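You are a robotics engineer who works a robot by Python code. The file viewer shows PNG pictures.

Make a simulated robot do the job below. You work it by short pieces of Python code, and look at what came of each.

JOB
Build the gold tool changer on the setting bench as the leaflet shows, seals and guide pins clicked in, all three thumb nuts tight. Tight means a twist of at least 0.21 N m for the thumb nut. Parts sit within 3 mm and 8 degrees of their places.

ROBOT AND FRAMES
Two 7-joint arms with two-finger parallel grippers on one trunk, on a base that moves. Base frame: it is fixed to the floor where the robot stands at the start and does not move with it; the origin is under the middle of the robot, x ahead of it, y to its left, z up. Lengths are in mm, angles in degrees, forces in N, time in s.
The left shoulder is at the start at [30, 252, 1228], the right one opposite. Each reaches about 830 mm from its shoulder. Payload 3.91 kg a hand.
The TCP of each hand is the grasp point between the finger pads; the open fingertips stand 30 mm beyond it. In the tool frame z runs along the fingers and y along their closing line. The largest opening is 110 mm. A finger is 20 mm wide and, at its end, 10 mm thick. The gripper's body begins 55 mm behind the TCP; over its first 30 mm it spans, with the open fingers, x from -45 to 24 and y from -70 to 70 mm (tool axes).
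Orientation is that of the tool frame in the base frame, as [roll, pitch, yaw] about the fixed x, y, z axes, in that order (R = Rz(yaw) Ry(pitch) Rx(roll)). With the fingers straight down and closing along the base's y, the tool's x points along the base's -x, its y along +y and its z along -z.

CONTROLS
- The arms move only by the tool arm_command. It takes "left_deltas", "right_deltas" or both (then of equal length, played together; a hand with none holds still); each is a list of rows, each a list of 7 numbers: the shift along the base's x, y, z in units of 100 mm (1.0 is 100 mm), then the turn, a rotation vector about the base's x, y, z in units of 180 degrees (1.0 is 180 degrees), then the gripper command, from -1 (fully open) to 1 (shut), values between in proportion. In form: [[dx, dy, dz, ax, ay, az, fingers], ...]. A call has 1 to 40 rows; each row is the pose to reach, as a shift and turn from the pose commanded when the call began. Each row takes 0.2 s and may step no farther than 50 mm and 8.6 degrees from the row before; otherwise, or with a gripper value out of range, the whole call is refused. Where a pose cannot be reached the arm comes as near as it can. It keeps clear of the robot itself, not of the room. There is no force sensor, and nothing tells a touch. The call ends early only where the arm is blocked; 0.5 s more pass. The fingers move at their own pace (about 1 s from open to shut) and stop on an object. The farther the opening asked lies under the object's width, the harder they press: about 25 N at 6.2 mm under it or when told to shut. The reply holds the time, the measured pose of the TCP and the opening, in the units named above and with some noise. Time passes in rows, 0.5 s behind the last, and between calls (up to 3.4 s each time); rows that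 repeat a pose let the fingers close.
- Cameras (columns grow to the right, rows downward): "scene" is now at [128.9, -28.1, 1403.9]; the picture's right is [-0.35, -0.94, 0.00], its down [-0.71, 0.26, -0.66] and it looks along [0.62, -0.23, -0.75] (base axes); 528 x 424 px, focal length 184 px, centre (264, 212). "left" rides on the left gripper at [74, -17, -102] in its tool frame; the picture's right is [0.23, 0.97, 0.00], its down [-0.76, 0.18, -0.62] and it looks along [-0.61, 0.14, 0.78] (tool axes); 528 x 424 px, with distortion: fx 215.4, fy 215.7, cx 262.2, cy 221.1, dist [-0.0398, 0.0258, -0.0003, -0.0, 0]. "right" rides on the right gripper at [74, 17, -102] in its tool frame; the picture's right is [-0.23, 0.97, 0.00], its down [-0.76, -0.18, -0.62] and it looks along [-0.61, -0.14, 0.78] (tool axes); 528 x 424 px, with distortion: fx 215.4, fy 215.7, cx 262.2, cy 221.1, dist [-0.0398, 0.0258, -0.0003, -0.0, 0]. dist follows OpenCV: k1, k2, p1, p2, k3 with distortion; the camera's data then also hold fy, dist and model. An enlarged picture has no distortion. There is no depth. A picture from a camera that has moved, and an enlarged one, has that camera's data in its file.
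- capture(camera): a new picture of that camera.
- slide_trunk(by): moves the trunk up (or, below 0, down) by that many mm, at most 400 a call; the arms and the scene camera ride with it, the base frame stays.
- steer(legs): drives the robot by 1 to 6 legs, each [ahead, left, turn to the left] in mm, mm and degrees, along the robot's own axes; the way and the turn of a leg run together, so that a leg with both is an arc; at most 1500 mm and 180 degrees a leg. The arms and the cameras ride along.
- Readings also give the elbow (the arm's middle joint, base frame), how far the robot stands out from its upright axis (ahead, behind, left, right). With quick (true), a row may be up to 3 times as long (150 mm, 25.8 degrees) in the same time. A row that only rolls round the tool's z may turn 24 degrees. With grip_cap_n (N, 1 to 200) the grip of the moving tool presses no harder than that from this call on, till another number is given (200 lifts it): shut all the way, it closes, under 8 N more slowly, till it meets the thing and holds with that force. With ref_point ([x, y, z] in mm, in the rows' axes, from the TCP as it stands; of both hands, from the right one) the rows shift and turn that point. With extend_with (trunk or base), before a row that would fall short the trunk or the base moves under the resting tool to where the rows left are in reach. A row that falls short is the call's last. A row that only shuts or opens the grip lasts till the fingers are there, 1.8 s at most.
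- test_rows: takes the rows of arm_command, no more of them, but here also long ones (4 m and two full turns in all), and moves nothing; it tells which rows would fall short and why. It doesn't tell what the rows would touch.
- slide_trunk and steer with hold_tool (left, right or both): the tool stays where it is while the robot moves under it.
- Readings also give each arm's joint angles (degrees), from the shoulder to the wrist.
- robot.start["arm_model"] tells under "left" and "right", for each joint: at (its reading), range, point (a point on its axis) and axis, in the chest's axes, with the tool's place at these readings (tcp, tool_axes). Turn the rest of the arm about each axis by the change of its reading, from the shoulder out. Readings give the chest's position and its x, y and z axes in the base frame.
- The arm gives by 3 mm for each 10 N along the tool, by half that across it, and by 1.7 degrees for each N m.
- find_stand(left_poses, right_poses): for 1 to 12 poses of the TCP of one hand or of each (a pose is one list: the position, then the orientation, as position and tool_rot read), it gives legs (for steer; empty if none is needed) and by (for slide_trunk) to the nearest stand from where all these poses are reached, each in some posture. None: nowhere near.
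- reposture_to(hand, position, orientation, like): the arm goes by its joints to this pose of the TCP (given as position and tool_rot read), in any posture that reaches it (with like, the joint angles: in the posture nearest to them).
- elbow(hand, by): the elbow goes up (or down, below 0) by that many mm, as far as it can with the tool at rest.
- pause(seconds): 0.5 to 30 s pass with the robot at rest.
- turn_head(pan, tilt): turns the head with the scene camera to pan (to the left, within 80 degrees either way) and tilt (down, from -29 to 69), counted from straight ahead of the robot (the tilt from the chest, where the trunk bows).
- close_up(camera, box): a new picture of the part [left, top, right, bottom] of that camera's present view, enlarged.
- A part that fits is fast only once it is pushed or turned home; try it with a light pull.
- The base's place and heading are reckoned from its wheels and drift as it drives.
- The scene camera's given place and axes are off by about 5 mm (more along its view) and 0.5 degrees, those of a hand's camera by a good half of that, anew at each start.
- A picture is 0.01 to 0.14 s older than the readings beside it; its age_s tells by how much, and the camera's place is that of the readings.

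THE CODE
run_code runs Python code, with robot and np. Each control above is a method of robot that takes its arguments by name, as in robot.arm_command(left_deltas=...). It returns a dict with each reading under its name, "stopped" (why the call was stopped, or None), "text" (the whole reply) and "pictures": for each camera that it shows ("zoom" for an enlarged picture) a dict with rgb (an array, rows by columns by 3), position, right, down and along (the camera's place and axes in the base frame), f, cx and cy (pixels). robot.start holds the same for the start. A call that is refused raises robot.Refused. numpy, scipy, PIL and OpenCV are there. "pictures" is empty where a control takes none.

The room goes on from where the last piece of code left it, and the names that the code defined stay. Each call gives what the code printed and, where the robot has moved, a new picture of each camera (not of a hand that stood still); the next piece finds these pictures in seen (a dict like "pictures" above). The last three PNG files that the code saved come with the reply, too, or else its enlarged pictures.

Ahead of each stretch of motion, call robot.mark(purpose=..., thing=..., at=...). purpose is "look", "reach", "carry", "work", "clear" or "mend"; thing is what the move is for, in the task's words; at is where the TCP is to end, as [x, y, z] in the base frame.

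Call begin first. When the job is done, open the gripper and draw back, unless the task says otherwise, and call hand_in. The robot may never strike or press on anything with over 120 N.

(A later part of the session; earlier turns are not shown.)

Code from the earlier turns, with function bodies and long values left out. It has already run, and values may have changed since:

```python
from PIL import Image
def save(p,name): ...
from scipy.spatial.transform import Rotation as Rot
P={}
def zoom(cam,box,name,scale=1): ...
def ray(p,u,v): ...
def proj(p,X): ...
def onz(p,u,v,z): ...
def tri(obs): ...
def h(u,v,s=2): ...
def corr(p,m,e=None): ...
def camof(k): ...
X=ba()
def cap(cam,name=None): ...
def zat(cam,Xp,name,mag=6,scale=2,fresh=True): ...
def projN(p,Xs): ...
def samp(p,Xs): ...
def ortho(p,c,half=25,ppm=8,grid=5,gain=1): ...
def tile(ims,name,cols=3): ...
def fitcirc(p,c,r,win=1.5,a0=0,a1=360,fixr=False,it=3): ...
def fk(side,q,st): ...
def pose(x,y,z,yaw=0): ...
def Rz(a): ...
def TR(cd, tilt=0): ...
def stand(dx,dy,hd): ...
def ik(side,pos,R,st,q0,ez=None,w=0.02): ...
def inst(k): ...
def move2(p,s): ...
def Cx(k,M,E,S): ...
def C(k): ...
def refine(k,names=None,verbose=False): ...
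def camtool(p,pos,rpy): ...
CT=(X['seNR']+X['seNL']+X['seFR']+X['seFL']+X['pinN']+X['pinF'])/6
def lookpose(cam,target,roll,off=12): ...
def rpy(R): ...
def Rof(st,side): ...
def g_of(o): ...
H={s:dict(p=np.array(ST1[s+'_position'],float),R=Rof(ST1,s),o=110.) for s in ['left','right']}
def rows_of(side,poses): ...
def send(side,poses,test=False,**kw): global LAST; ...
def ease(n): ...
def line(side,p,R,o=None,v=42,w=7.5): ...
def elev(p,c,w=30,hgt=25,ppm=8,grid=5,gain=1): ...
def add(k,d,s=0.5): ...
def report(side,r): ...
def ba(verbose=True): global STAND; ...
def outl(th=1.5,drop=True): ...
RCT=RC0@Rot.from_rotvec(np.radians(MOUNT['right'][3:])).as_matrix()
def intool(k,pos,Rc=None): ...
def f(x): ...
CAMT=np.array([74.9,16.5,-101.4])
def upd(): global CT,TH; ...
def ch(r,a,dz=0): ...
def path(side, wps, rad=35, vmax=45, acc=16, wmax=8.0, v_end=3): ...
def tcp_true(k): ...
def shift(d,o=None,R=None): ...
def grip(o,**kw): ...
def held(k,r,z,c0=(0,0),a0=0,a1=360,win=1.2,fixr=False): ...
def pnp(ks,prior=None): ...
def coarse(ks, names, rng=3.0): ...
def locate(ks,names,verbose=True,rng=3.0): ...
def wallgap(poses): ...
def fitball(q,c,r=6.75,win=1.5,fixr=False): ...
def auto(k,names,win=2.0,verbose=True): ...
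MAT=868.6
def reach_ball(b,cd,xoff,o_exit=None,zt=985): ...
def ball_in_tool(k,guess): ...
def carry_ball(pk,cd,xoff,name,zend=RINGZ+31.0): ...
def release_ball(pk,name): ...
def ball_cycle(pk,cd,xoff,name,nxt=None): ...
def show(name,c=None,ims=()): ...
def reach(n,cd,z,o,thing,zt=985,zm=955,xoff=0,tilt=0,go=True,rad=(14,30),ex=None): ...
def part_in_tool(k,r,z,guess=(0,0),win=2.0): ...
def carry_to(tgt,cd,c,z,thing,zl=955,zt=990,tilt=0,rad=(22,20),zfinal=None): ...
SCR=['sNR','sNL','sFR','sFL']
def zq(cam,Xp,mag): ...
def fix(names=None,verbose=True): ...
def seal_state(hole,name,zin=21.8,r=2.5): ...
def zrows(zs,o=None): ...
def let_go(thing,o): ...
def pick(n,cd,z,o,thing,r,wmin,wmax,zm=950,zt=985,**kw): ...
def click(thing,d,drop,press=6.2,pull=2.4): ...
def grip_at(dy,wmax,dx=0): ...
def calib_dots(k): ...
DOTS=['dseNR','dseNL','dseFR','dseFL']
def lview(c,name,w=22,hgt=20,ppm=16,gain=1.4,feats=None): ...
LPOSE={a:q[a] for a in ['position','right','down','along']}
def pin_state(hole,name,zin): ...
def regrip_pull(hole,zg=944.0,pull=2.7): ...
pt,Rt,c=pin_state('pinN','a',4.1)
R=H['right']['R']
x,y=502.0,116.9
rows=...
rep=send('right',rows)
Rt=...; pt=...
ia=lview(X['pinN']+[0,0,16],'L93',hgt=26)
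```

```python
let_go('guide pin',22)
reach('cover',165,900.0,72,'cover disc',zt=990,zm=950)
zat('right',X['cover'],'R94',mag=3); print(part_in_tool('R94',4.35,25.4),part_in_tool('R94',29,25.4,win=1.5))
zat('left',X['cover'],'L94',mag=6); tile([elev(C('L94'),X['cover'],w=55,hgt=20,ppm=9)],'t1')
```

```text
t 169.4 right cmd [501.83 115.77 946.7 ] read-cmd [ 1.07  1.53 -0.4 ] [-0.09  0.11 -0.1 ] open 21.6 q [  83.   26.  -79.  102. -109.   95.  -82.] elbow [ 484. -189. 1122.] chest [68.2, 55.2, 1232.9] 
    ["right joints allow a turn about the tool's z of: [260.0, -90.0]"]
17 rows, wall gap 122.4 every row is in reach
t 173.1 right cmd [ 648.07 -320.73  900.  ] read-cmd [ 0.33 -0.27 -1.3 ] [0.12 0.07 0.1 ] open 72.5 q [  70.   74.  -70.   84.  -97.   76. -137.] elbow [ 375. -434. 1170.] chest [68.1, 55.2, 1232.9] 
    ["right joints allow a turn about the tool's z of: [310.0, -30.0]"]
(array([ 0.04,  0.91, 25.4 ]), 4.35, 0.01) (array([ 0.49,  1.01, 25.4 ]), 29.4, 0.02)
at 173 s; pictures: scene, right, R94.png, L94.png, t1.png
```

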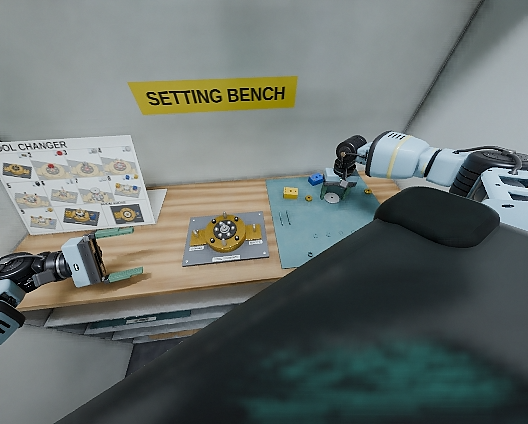

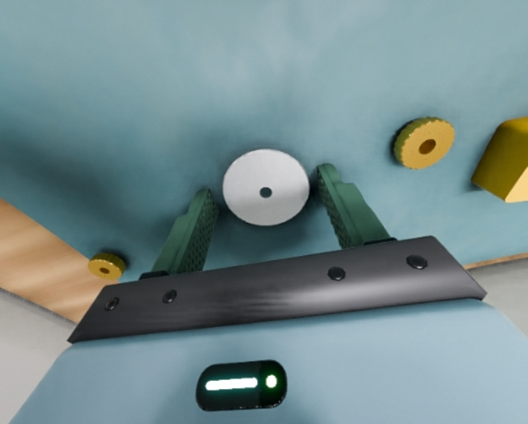

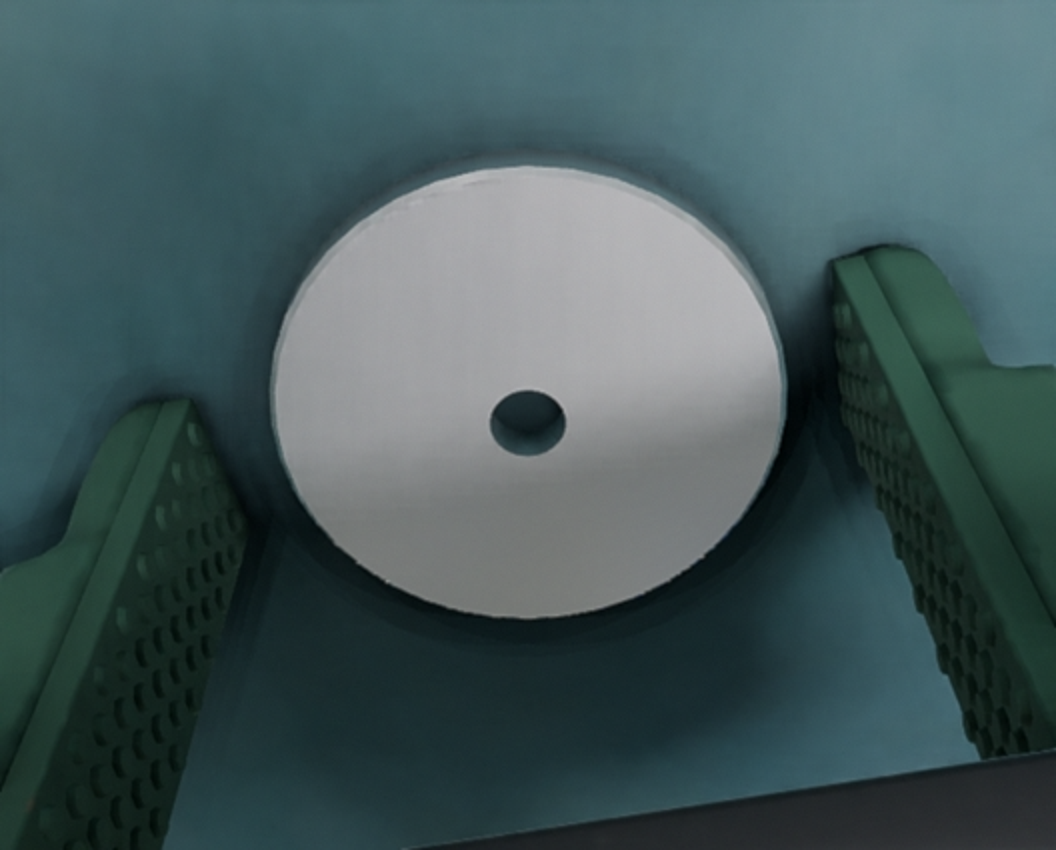

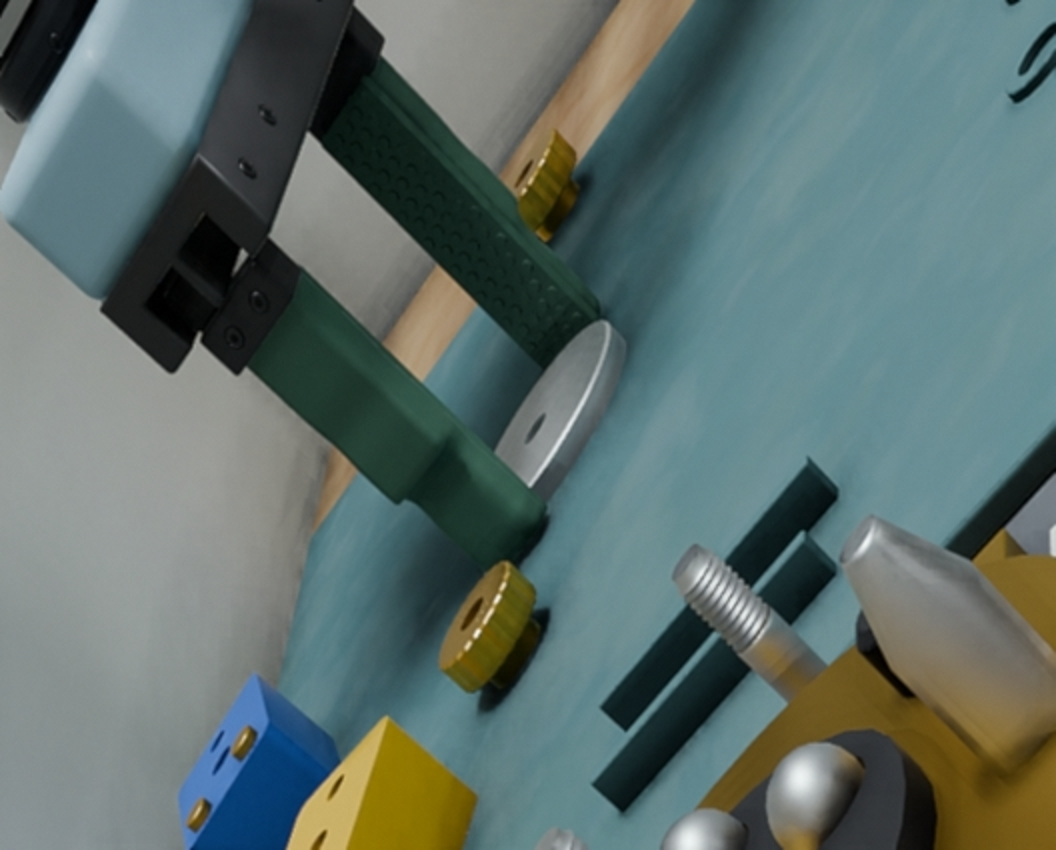

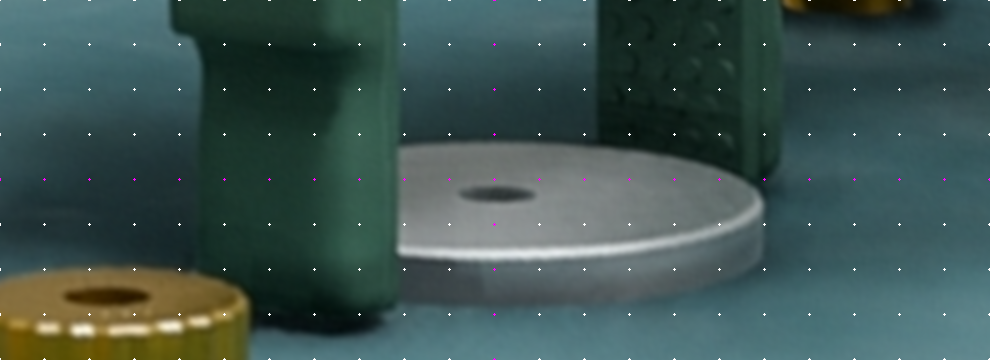

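```python
rep=grip_at(0.9,59.5)
zat('right',X['cover'],'R95',mag=3); c,rr,e=part_in_tool('R95',4.35,25.4); print(c,rr,e); assert 54<rep['right_opening']<60
carry_to(CT,175,c,974.0,'cover disc',zl=965,zt=995,zfinal=950)
pt,Rt=fix(SCR+DOTS); k=zq('right',H['right']['p']-[0,0,25],4); c,rr,e=part_in_tool(k,4.35,25.4); print(c,rr,e,'hole-stud',pt+Rt@c-CT)
tile([lview(CT+[0,0,35],'L96',w=40,hgt=20,ppm=13)],'t1')
```

```text
t 174.1 right cmd [ 648.3  -319.86  900.  ] read-cmd [-0.3  -0.44 -0.1 ] [0.12 0.07 0.1 ] open 56.1 q [  70.   74.  -70.   84.  -98.   76. -137.] elbow [ 373. -435. 1170.] chest [68.1, 55.2, 1232.9] 
    ["right joints allow a turn about the tool's z of: [310.0, -30.0]"]
[-0.11 -0.13 25.4 ] 4.35 0.01
16 rows, wall gap 122.2 every row is in reach
t 177.8 right cmd [555.52 111.44 974.  ] read-cmd [ 0.38  0.46 -0.4 ] [ 0.1  -0.01 -0.1 ] open 0.0 q [  86.   26.  -75.   93. -106.   97.  -91.] elbow [ 490. -190. 1136.] chest [67.8, 55.1, 1233.3] 
    ["right joints allow a turn about the tool's z of: [270.0, -80.0]"]
   fix: tcp-cmd [0.06 0.   0.33] rot [ 0.19  0.07 -0.21] {'sNR': 0.1, 'sFR': 0.3, 'dseFR': 0.1, 'sFL': 0.4, 'dseFL': 0.2, 'dseNR': 0.2, 'dseNL': 0.1}
[-0.1  -1.68 25.4 ] 4.27 0.28 hole-stud [-0.12 -1.46 44.53]
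at 178 s; pictures: scene, right, R95.png, t1.png
```

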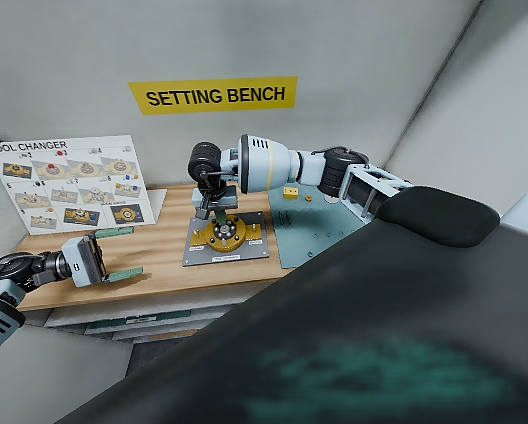

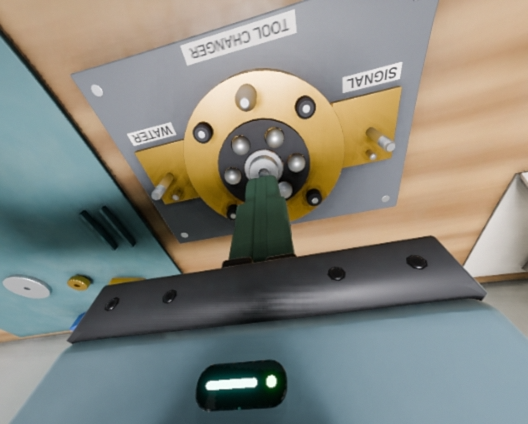

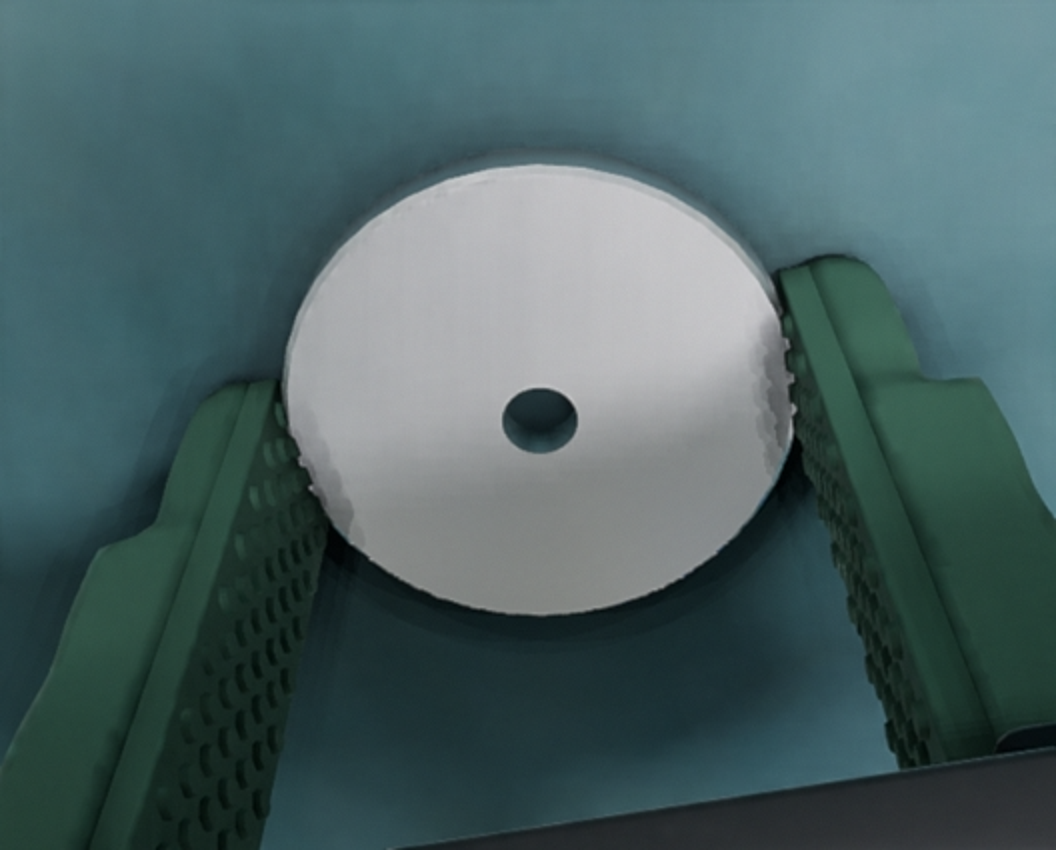

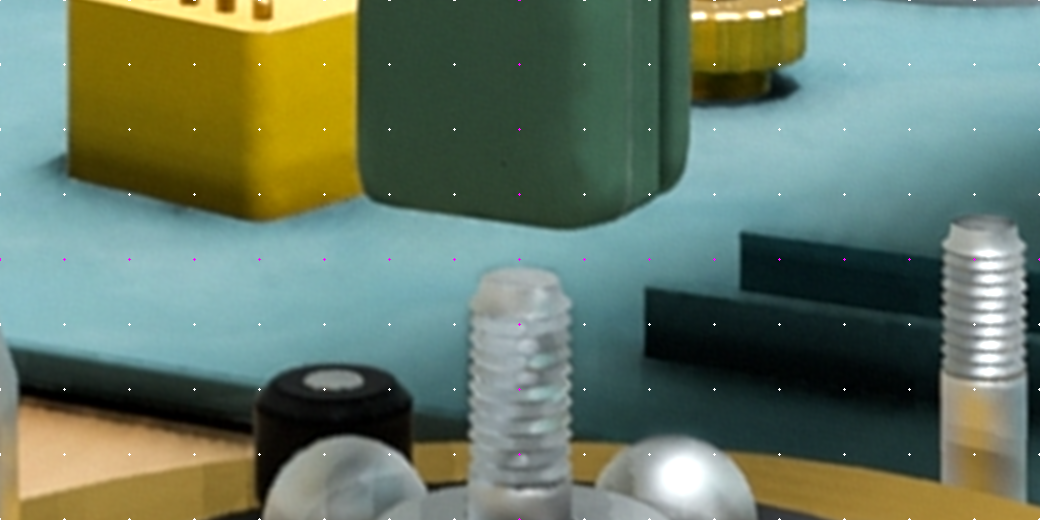

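```python
cap('left'); k=zq('left',X['cover'],6); P['L97']=P[k]; q=C('L97'); q.update(LPOSE)
cap('right'); k2=zq('right',X['cover'],5); P['R97']=P[k2]; q2=C('R97')
tile([elev(q,X['cover'],w=55,hgt=20,ppm=9),ortho(q2,X['cover'],half=55,ppm=6,grid=10)],'t1',cols=1)
tile([Image.fromarray(np.array(P['R95']['rgb'])[120:300,90:230]).resize((700,900),Image.BICUBIC),Image.fromarray(np.array(P['R95']['rgb'])[100:280,330:470]).resize((700,900),Image.BICUBIC)],'t2')
print(fitcirc(q2,X['cover'],29.2,win=3))
```

```text
(array([ 647.13, -318.75,  874.64]), 29.76, 0.25)
at 178 s; pictures: t1.png, t2.png
```

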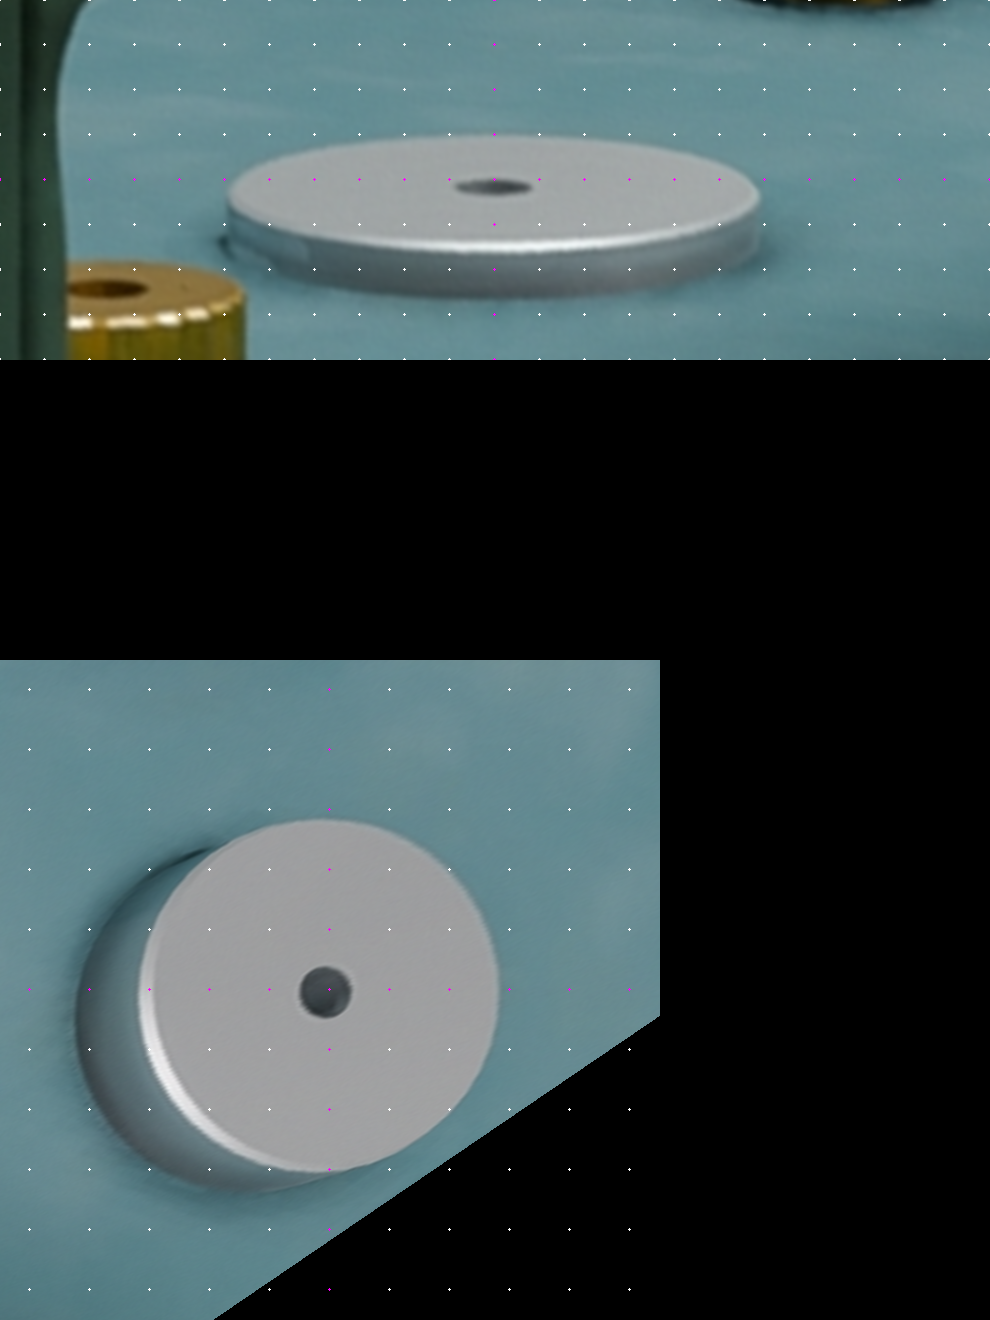

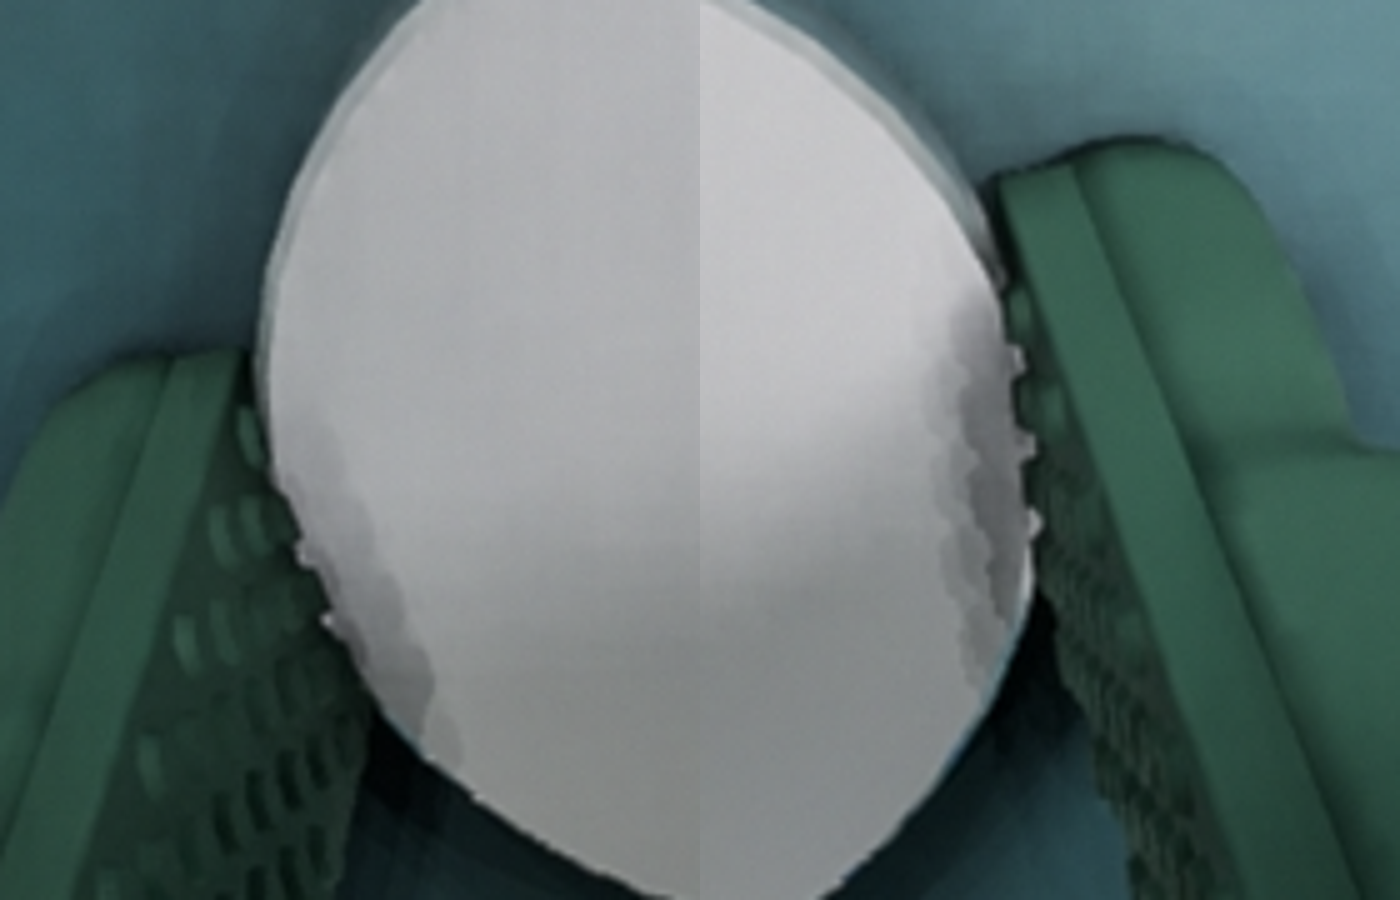

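```python
X['cover'][:2]=[647.9,-320.2]
R=TR(165); p=np.array([648.0,-319.7,899.2]); p0=H['right']['p']
tp=path('right',[((p0[0],p0[1],992),None,72),((p[0],p[1],950),R,72),(p,None,72)],rad=[9,30],v_end=1.5)
print(send('right',tp,test=True))
robot.mark(purpose='mend',thing='cover disc',at=p.tolist()); send('right',tp)
zat('right',X['cover'],'R98',mag=3); print(part_in_tool('R98',4.35,24.4),part_in_tool('R98',29.3,24.4,win=1.5))
cap('left'); k=zq('left',X['cover']+[0,35,-5],6); P['L98']=P[k]; q=C('L98'); q.update(LPOSE)
ft=p+R@np.array([10,37,30.]); ft[2]=MAT; tile([elev(q,ft,w=30,hgt=15,ppm=16,gain=1.6)],'t1')
```

```text
every row is in reach
t 181.4 right cmd [ 648.  -319.7  899.2] read-cmd [0.1 0.4 0. ] [0.17 0.26 0.2 ] open 72.9 q [  69.   74.  -69.   84.  -98.   76. -137.] elbow [ 372. -435. 1167.] chest [67.9, 55.1, 1233.3] 
    ["right joints allow a turn about the tool's z of: [300.0, -30.0]"]
(array([-0.73, -0.24, 24.4 ]), 4.34, 0.01) (array([-0.3 , -0.17, 24.4 ]), 29.35, 0.03)
at 181 s; pictures: scene, right, R98.png, t1.png
```

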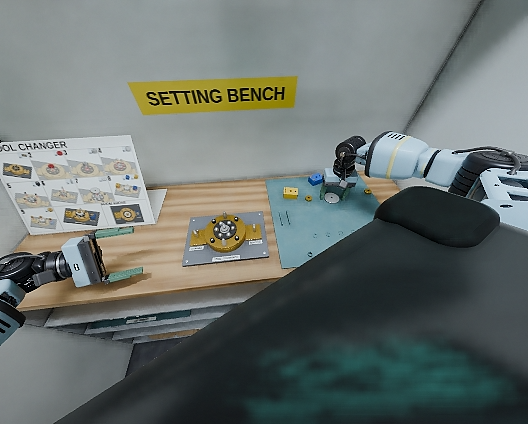

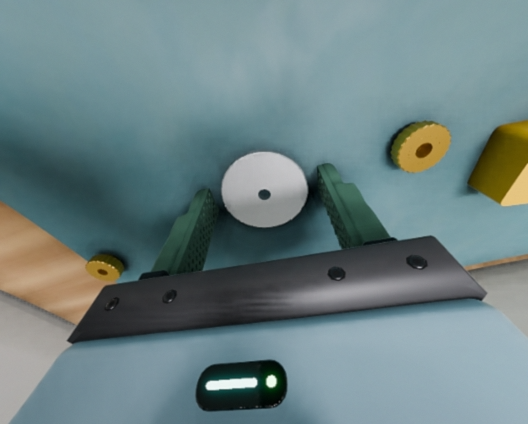

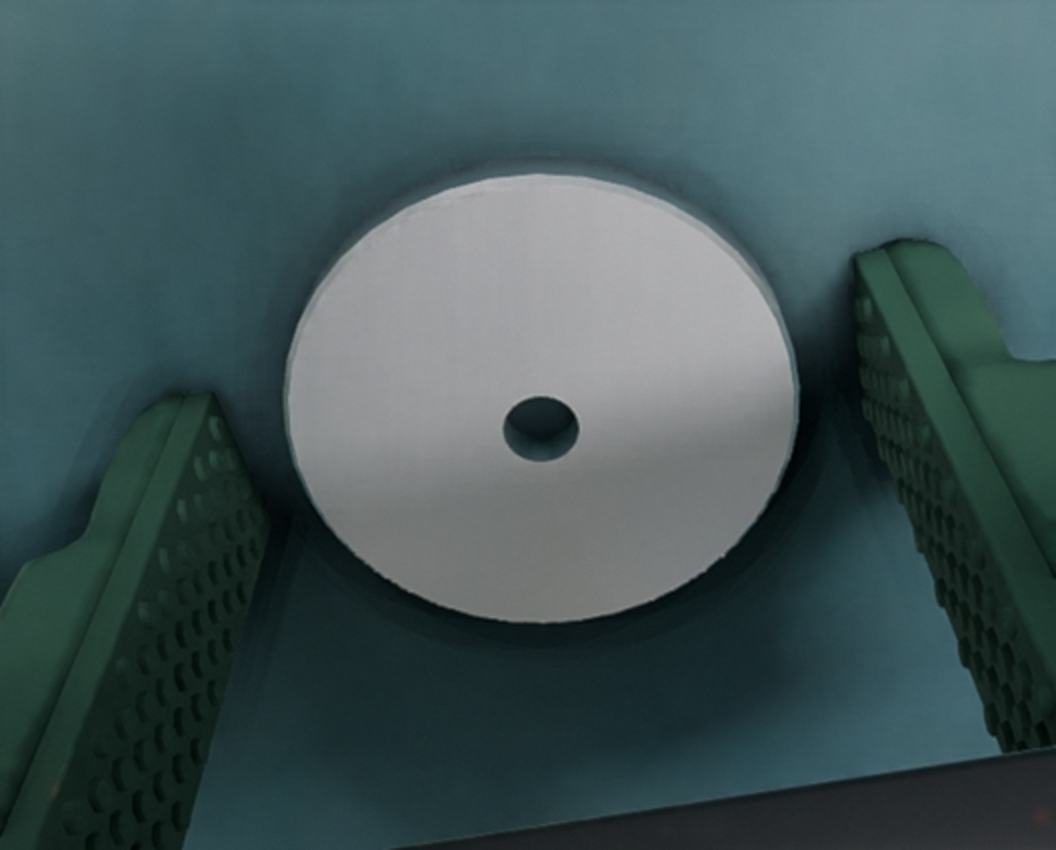

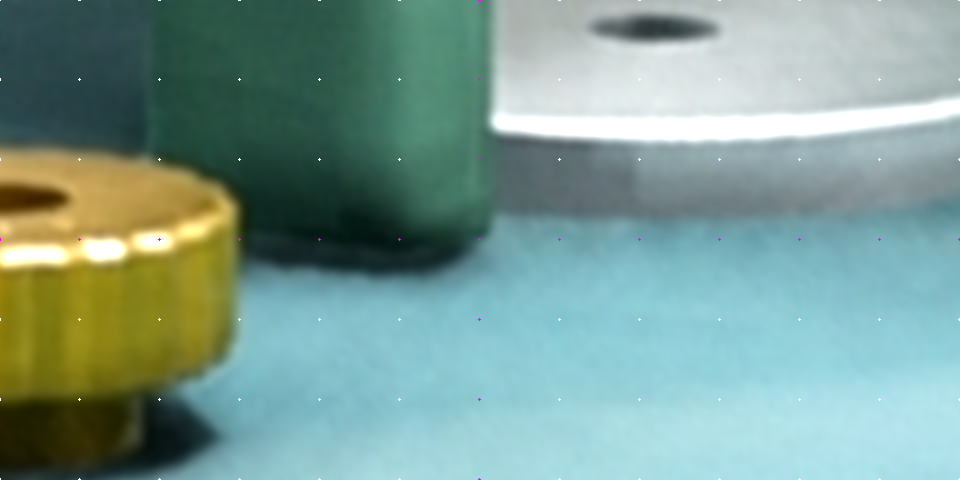

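```python
R=H['right']['R']; p=H['right']['p']+[0,0,-0.7]
rep=send('right',[(p,R,72),(p,R,0)],grip_cap_n=10)
zat('right',X['cover'],'R99',mag=3); c0=part_in_tool('R99',4.35,24.0); print(c0)
if rep['right_opening']<60:
    rep=send('right',zrows([p[2]+1.5,p[2]+4,p[2]+7]))
    zat('right',H['right']['p']-[0,0,24],'R100',mag=3); print(part_in_tool('R100',4.35,24.0),part_in_tool('R100',29.3,24.0,win=1.5))
    cap('left'); k=zq('left',X['cover'],6); P['L100']=P[k]; q=C('L100'); q.update(LPOSE); tile([elev(q,X['cover'],w=55,hgt=20,ppm=9)],'t1')
```

```text
t 182.7 right cmd [ 648.  -319.7  898.5] read-cmd [-0.2  0.4  0.6] [ 0.37  0.21 -0.1 ] open 56.8 q [  69.   74.  -69.   84.  -98.   76. -136.] elbow [ 372. -435. 1167.] chest [67.8, 55.1, 1233.3] 
    ["right joints allow a turn about the tool's z of: [310.0, -30.0]"]
(array([-0.74, -0.01, 24.  ]), 4.32, 0.01)
t 183.6 right cmd [ 648.  -319.7  905.5] read-cmd [ 0.6  0.3 -0.5] [ 0.37  0.21 -0.1 ] open 56.8 q [  70.   74.  -69.   84.  -97.   76. -136.] elbow [ 372. -435. 1172.] chest [67.8, 55.1, 1233.3] 
    ["right joints allow a turn about the tool's z of: [300.0, -30.0]"]
(array([-0.77, -0.04, 24.  ]), 4.35, 0.02) (array([-0.3 ,  0.05, 24.  ]), 29.24, 0.05)
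at 184 s; pictures: scene, right, R99.png, R100.png, t1.png
```

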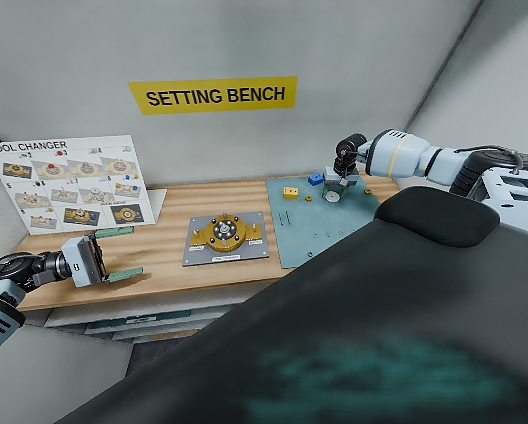

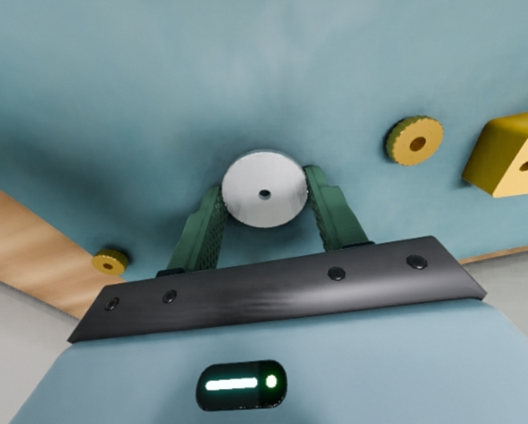

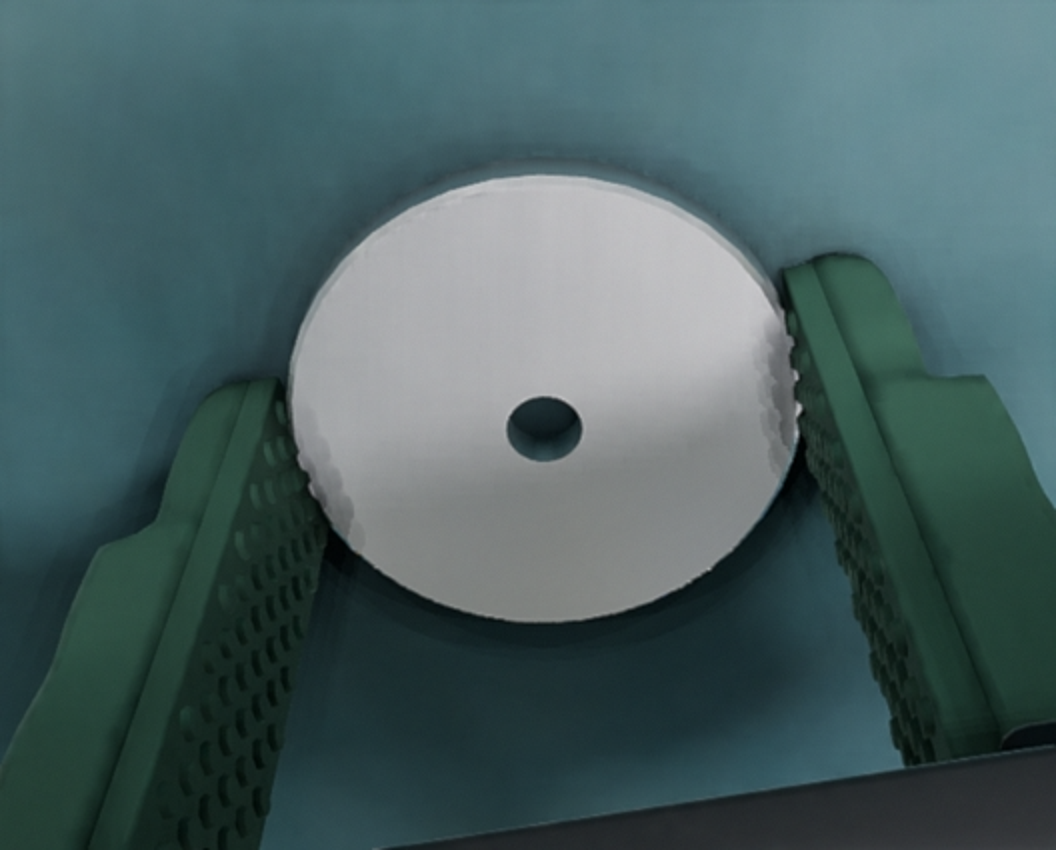

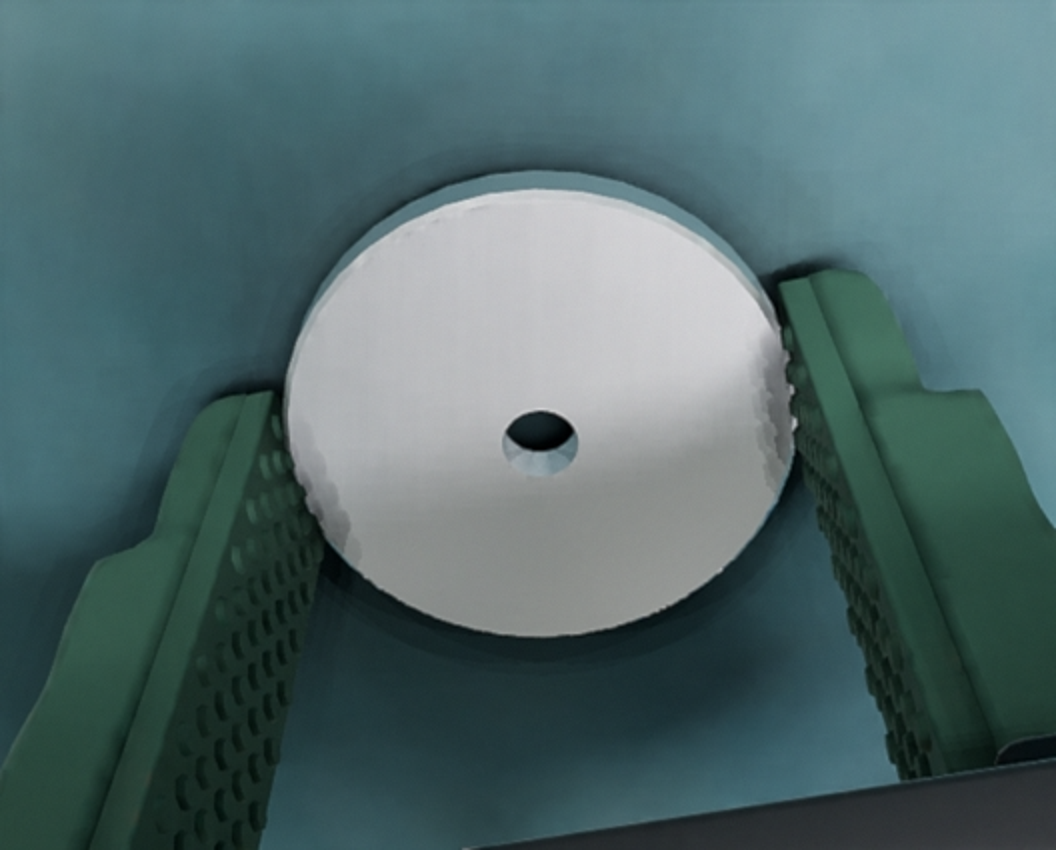

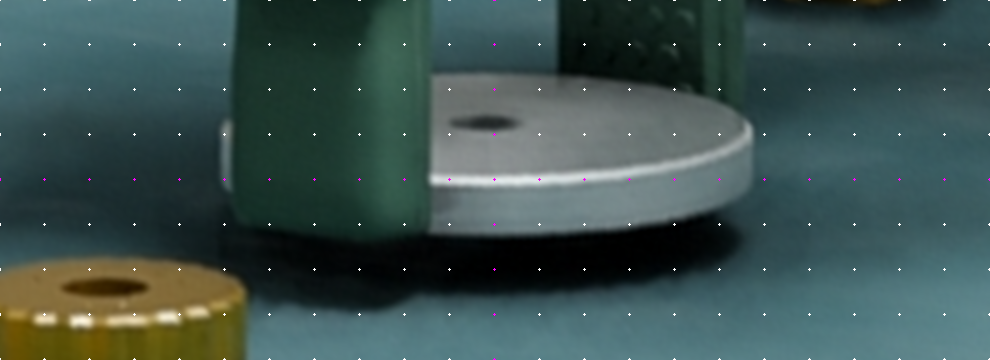

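```python
c=np.array([-0.75,-0.03,24.0]); R=TR(175); p=CT-R@c; p[2]=973.0; p0=H['right']['p']
tp=path('right',[((p0[0],p0[1],965),None,None),((p[0],p[1],993),R,None),(p,None,None)],rad=[25,18],v_end=1.5,vmax=38,acc=11)
robot.mark(purpose='carry',thing='cover disc',at=[p[0],p[1],949.0]); rep=send('right',tp)
pt,Rt=fix(SCR+DOTS); k=zq('right',H['right']['p']-[0,0,25],4); c,rr,e=part_in_tool(k,4.35,24.0); print(c,rr,e,'hole-stud',pt+Rt@c-CT)
tile([lview(CT+[0,0,35],'L101',w=40,hgt=20,ppm=13)],'t1')
```

```text
t 187.7 right cmd [554.87 111.39 973.  ] read-cmd [-0.97  1.51 -1.  ] [0.21 0.08 0.2 ] open 56.8 q [  86.   26.  -76.   94. -106.   96.  -91.] elbow [ 494. -187. 1138.] chest [68.3, 55.8, 1232.5] 
    ["right joints allow a turn about the tool's z of: [270.0, -80.0]"]
   fix: tcp-cmd [-0.67  0.78 -0.18] rot [0.31 0.13 0.07] {'sNR': 0.1, 'sFR': 0.3, 'dseFR': 0.1, 'sFL': 0.2, 'dseNR': 0.2, 'dseNL': 0.1}
[-0.78 -0.   24.  ] 4.37 0.01 hole-stud [-0.69  0.94 44.42]
at 188 s; pictures: scene, right, t1.png
```

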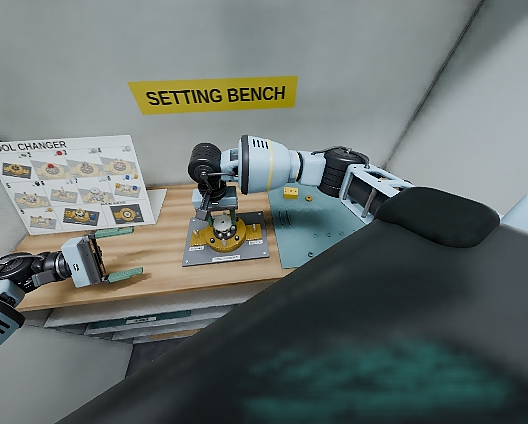

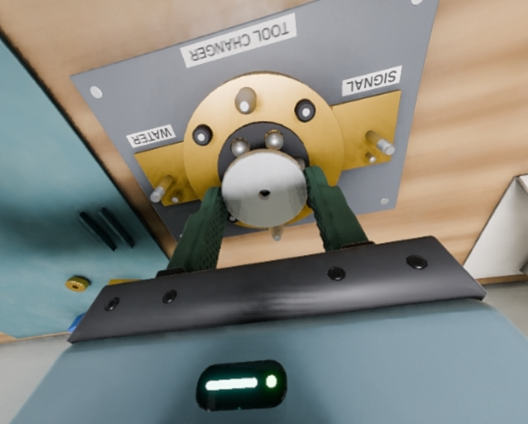

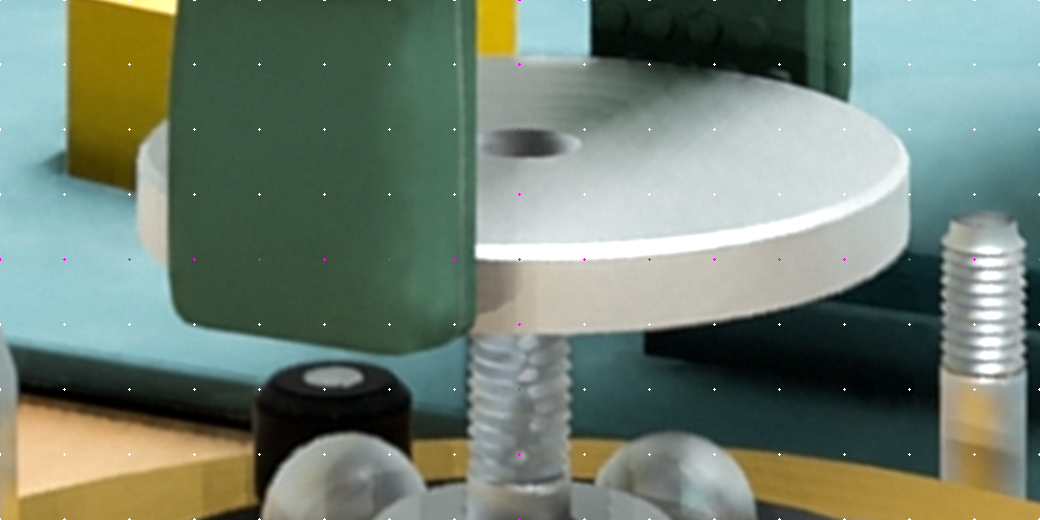

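```python
d=np.array([0.65,-0.9,0])
send('right',path('right',[shift(d+[0,0,-2.5]),shift(d+[0,0,-23.9])],rad=1.5,vmax=6,acc=4,v_end=1.5))
pt,Rt=fix(SCR+DOTS); k=zq('right',H['right']['p']-[0,0,25],3); c,rr,e=part_in_tool(k,29.25,24.0,win=1.2); print(c,rr,e,'centre',pt+Rt@c-CT)
ia=lview(CT+[0,0,20],'L102',w=45,hgt=20,ppm=11)
if abs((pt+Rt@c-CT)[2]-20.3)<1.0 and e<0.15:
    let_go('cover disc',66)
tile([ia,lview(CT+[0,0,20],'L103',w=45,hgt=20,ppm=11)],'t1',cols=1)
```

```text
t 189.1 right cmd [555.52 110.49 949.1 ] read-cmd [-0.32  0.31  0.7 ] [ 0.5  -0.04  0.2 ] open 56.8 q [  84.   26.  -77.   93. -108.   94.  -92.] elbow [ 488. -192. 1125.] chest [68.2, 56.0, 1232.6] 
    ["right joints allow a turn about the tool's z of: [270.0, -80.0]"]
   fix: tcp-cmd [-0.64  0.27 -0.04] rot [0.47 0.07 0.12] {'sNR': 0.2, 'dseFR': 0.2, 'sFL': 0.1, 'dseNR': 0.2, 'dseNL': 0.1}
[-0.32  0.07 24.  ] 29.26 0.04 centre [-0.44 -0.3  20.66]
t 189.6 right cmd [555.52 110.49 949.1 ] read-cmd [-0.22  0.11  0.5 ] [-0.1   0.01  0.2 ] open 65.8 q [  84.   26.  -77.   92. -108.   94.  -92.] elbow [ 491. -191. 1125.] chest [68.2, 55.7, 1232.5] 
    ["right joints allow a turn about the tool's z of: [270.0, -80.0]"]
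at 190 s; pictures: scene, right, t1.png
```

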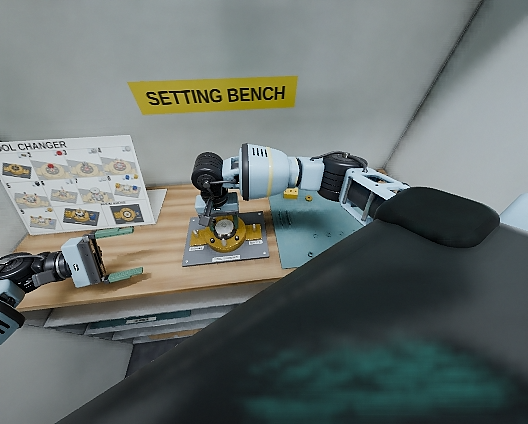

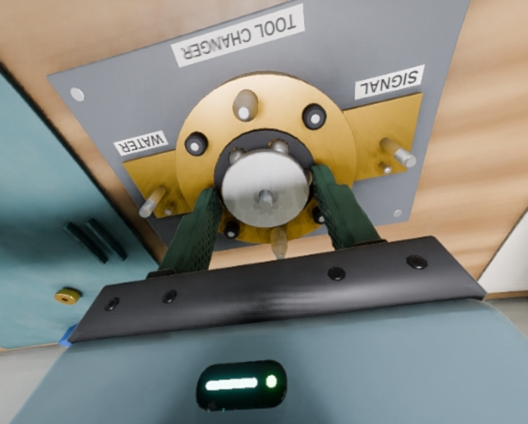

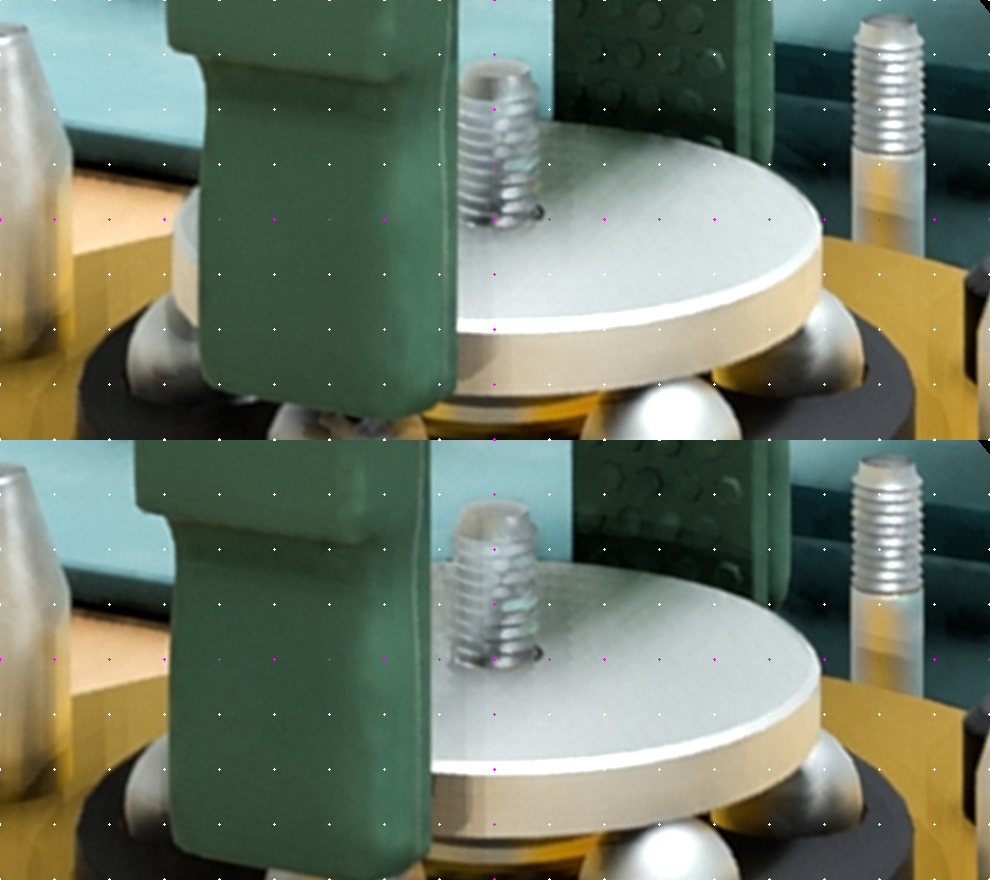

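```python
def rows_of(side,poses):
    p0,R0=H[side]['p'],H[side]['R']; out=[]; prev=np.zeros(3)
    for p,R,o in poses:
        rv=Rot.from_matrix(R@R0.T).as_rotvec(); a=np.linalg.norm(rv)
        if a>1e-9:
            rv=min([rv+k*2*np.pi*rv/a for k in (-1,0,1)],key=lambda v:np.linalg.norm(v-prev))
        prev=rv; out.append([*map(float,(np.array(p)-p0)/100),*map(float,rv/np.pi),g_of(o)])
    return out
def camw(k,p,R):
    q=dict(P[k]); q['position']=p+R@CAMT; q['right'],q['down'],q['along']=(R@RCT).T; return q
# pad height from earlier views
for k,uv in [('L10',(874,500)),('L10',(791,630)),('L10',(745,393))]: print(onz(C(k),*h(*uv),879))
print('pad corner',tri([(C('L10'),*h(874,500)),(C('S10'),*h(127,503)),(C('R12'),*h(851,467))]),tri([(C('R12'),*h(187,322)),(C('S10'),*h(902,428)),(C('L0'),*h(169,317))]))
print({n:X[n] for n in ['stW','dW','stS','dS','bB','bS','yB','yS']})
def ang(a,b): return float(np.degrees(np.arctan2(b[1]-a[1],b[0]-a[0])))
cdb=ang(X['bB'],X['bS'])+90; Rb=TR(cdb,30); GP=np.array([0,0,20.])
pb=np.array([X['bB'][0],X['bB'][1],MAT+17])-Rb@GP; p0=H['right']['p']; print(cdb,pb,Rb[:,2])
mid=0.5*(p0+pb)
tpb=path('right',[((p0[0],p0[1],985),None,66),((mid[0]-25,mid[1],985),TR(95,14),68),((pb[0]-14,pb[1]-4,958),Rb,68),((pb[0],pb[1],pb[2]+22),Rb,68),(pb,None,68)],rad=[14,60,20,10],v_end=1.5,wmax=8.2)
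print(len(tpb),wallgap(tpb),send('right',tpb,test=True))
TIPS=np.array([[x,y,30.] for x in (-10,10) for y in (-45,45)])
print([(np.round(p).tolist(),round((TIPS@R.T+p)[:,2].min())) for p,R,o in tpb])
```

```text
[537.26 230.94 879.  ]
[595.87 226.52 879.  ]
[532.33 178.07 879.  ]
pad corner (array([536.93, 230.78, 879.89]), array([0.18, 0.52, 0.66])) (array([515.42,  -2.99, 878.1 ]), array([0.21, 0.16, 0.14]))
{'stW': array([546.93,  15.44, 918.86]), 'dW': array([565.78,  13.79, 891.28]), 'stS': array([564.72, 206.63, 918.85]), 'dS': array([583.63, 204.99, 891.27]), 'bB': array([ 760.79, -296.58,  894.43]), 'bS': array([ 765.58, -314.96,  894.44]), 'yB': array([ 700.37, -160.93,  894.37]), 'yS': array([ 694.42, -179.01,  894.39])}
14.600764169935331 [ 751.11 -299.1   902.92] [ 0.48  0.13 -0.87]
27 9.2 every row is in reach
[([556.0, 110.0, 962.0], 932), ([556.0, 108.0, 981.0], 951), ([559.0, 101.0, 985.0], 954), ([564.0, 88.0, 985.0], 954), ([571.0, 67.0, 985.0], 953), ([578.0, 47.0, 985.0], 953), ([586.0, 26.0, 985.0], 952), ([593.0, 5.0, 985.0], 952), ([600.0, -16.0, 985.0], 952), ([608.0, -36.0, 985.0], 952), ([615.0, -57.0, 985.0], 952), ([624.0, -78.0, 984.0], 952), ([633.0, -99.0, 983.0], 951), ([642.0, -120.0, 981.0], 949), ([652.0, -140.0, 979.0], 946), ([663.0, -161.0, 976.0], 943), ([674.0, -182.0, 974.0], 940), ([685.0, -203.0, 971.0], 937), ([696.0, -224.0, 968.0], 935), ([707.0, -245.0, 965.0], 932), ([718.0, -266.0, 963.0], 930), ([728.0, -286.0, 960.0], 928), ([733.0, -293.0, 958.0], 927), ([741.0, -301.0, 948.0], 917), ([748.0, -300.0, 931.0], 900), ([751.0, -299.0, 911.0], 880), ([751.0, -299.0, 903.0], 872)]
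at 190 s; pictures: scene
```

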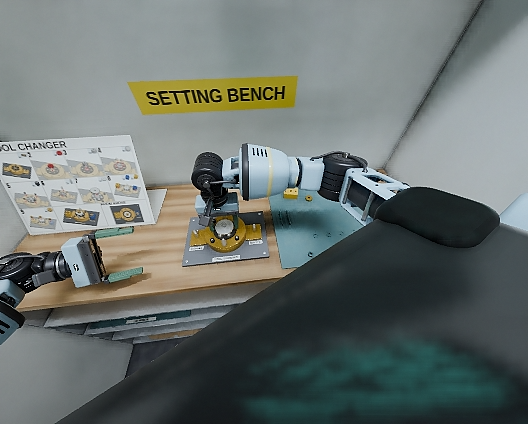

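```python
robot.mark(purpose='reach',thing='blue water module',at=pb.tolist())
send('right',tpb,grip_cap_n=200)
def block_holes(k,p,R,B,S):
    q=camw(k,p,R); out=[]
    for g,r in [(B,4.37),(S,3.37)]:
        c,rr,e=fitcirc(q,g,r,win=2.2,fixr=True); c,rr,e=fitcirc(q,c,r,win=0.7); out.append(c); print('   hole',c,rr,e)
    print('   dist',round(np.linalg.norm(out[1]-out[0]),2),'dir',round(ang(*out),2)); return out
zat('right',X['bB'],'R104',mag=2.5)
B,S=block_holes('R104',H['right']['p'],H['right']['R'],X['bB'],X['bS']); print(H['right']['R'].T@(B-H['right']['p']))
zat('left',X['bB']+[0,0,15],'L104',mag=5)
```

```text
t 195.5 right cmd [ 751.11 -299.1   902.92] read-cmd [ 0.49  1.8  -1.12] [0.08 0.02 0.15] open 67.7 q [  59.   69.  -56.   78. -110.   48.   14.] elbow [ 378. -422. 1139.] chest [67.4, 55.6, 1234.6] 
    ["right joints allow a turn about the tool's z of: [160.0, -190.0]"]
   hole [ 761.26 -296.68  894.43] 4.43 0.01
   hole [ 766.04 -315.14  894.44] 3.44 0.01
   dist 19.07 dir -75.49
[ 4.79  0.21 12.57]
at 195 s; pictures: scene, right, R104.png, L104.png
```

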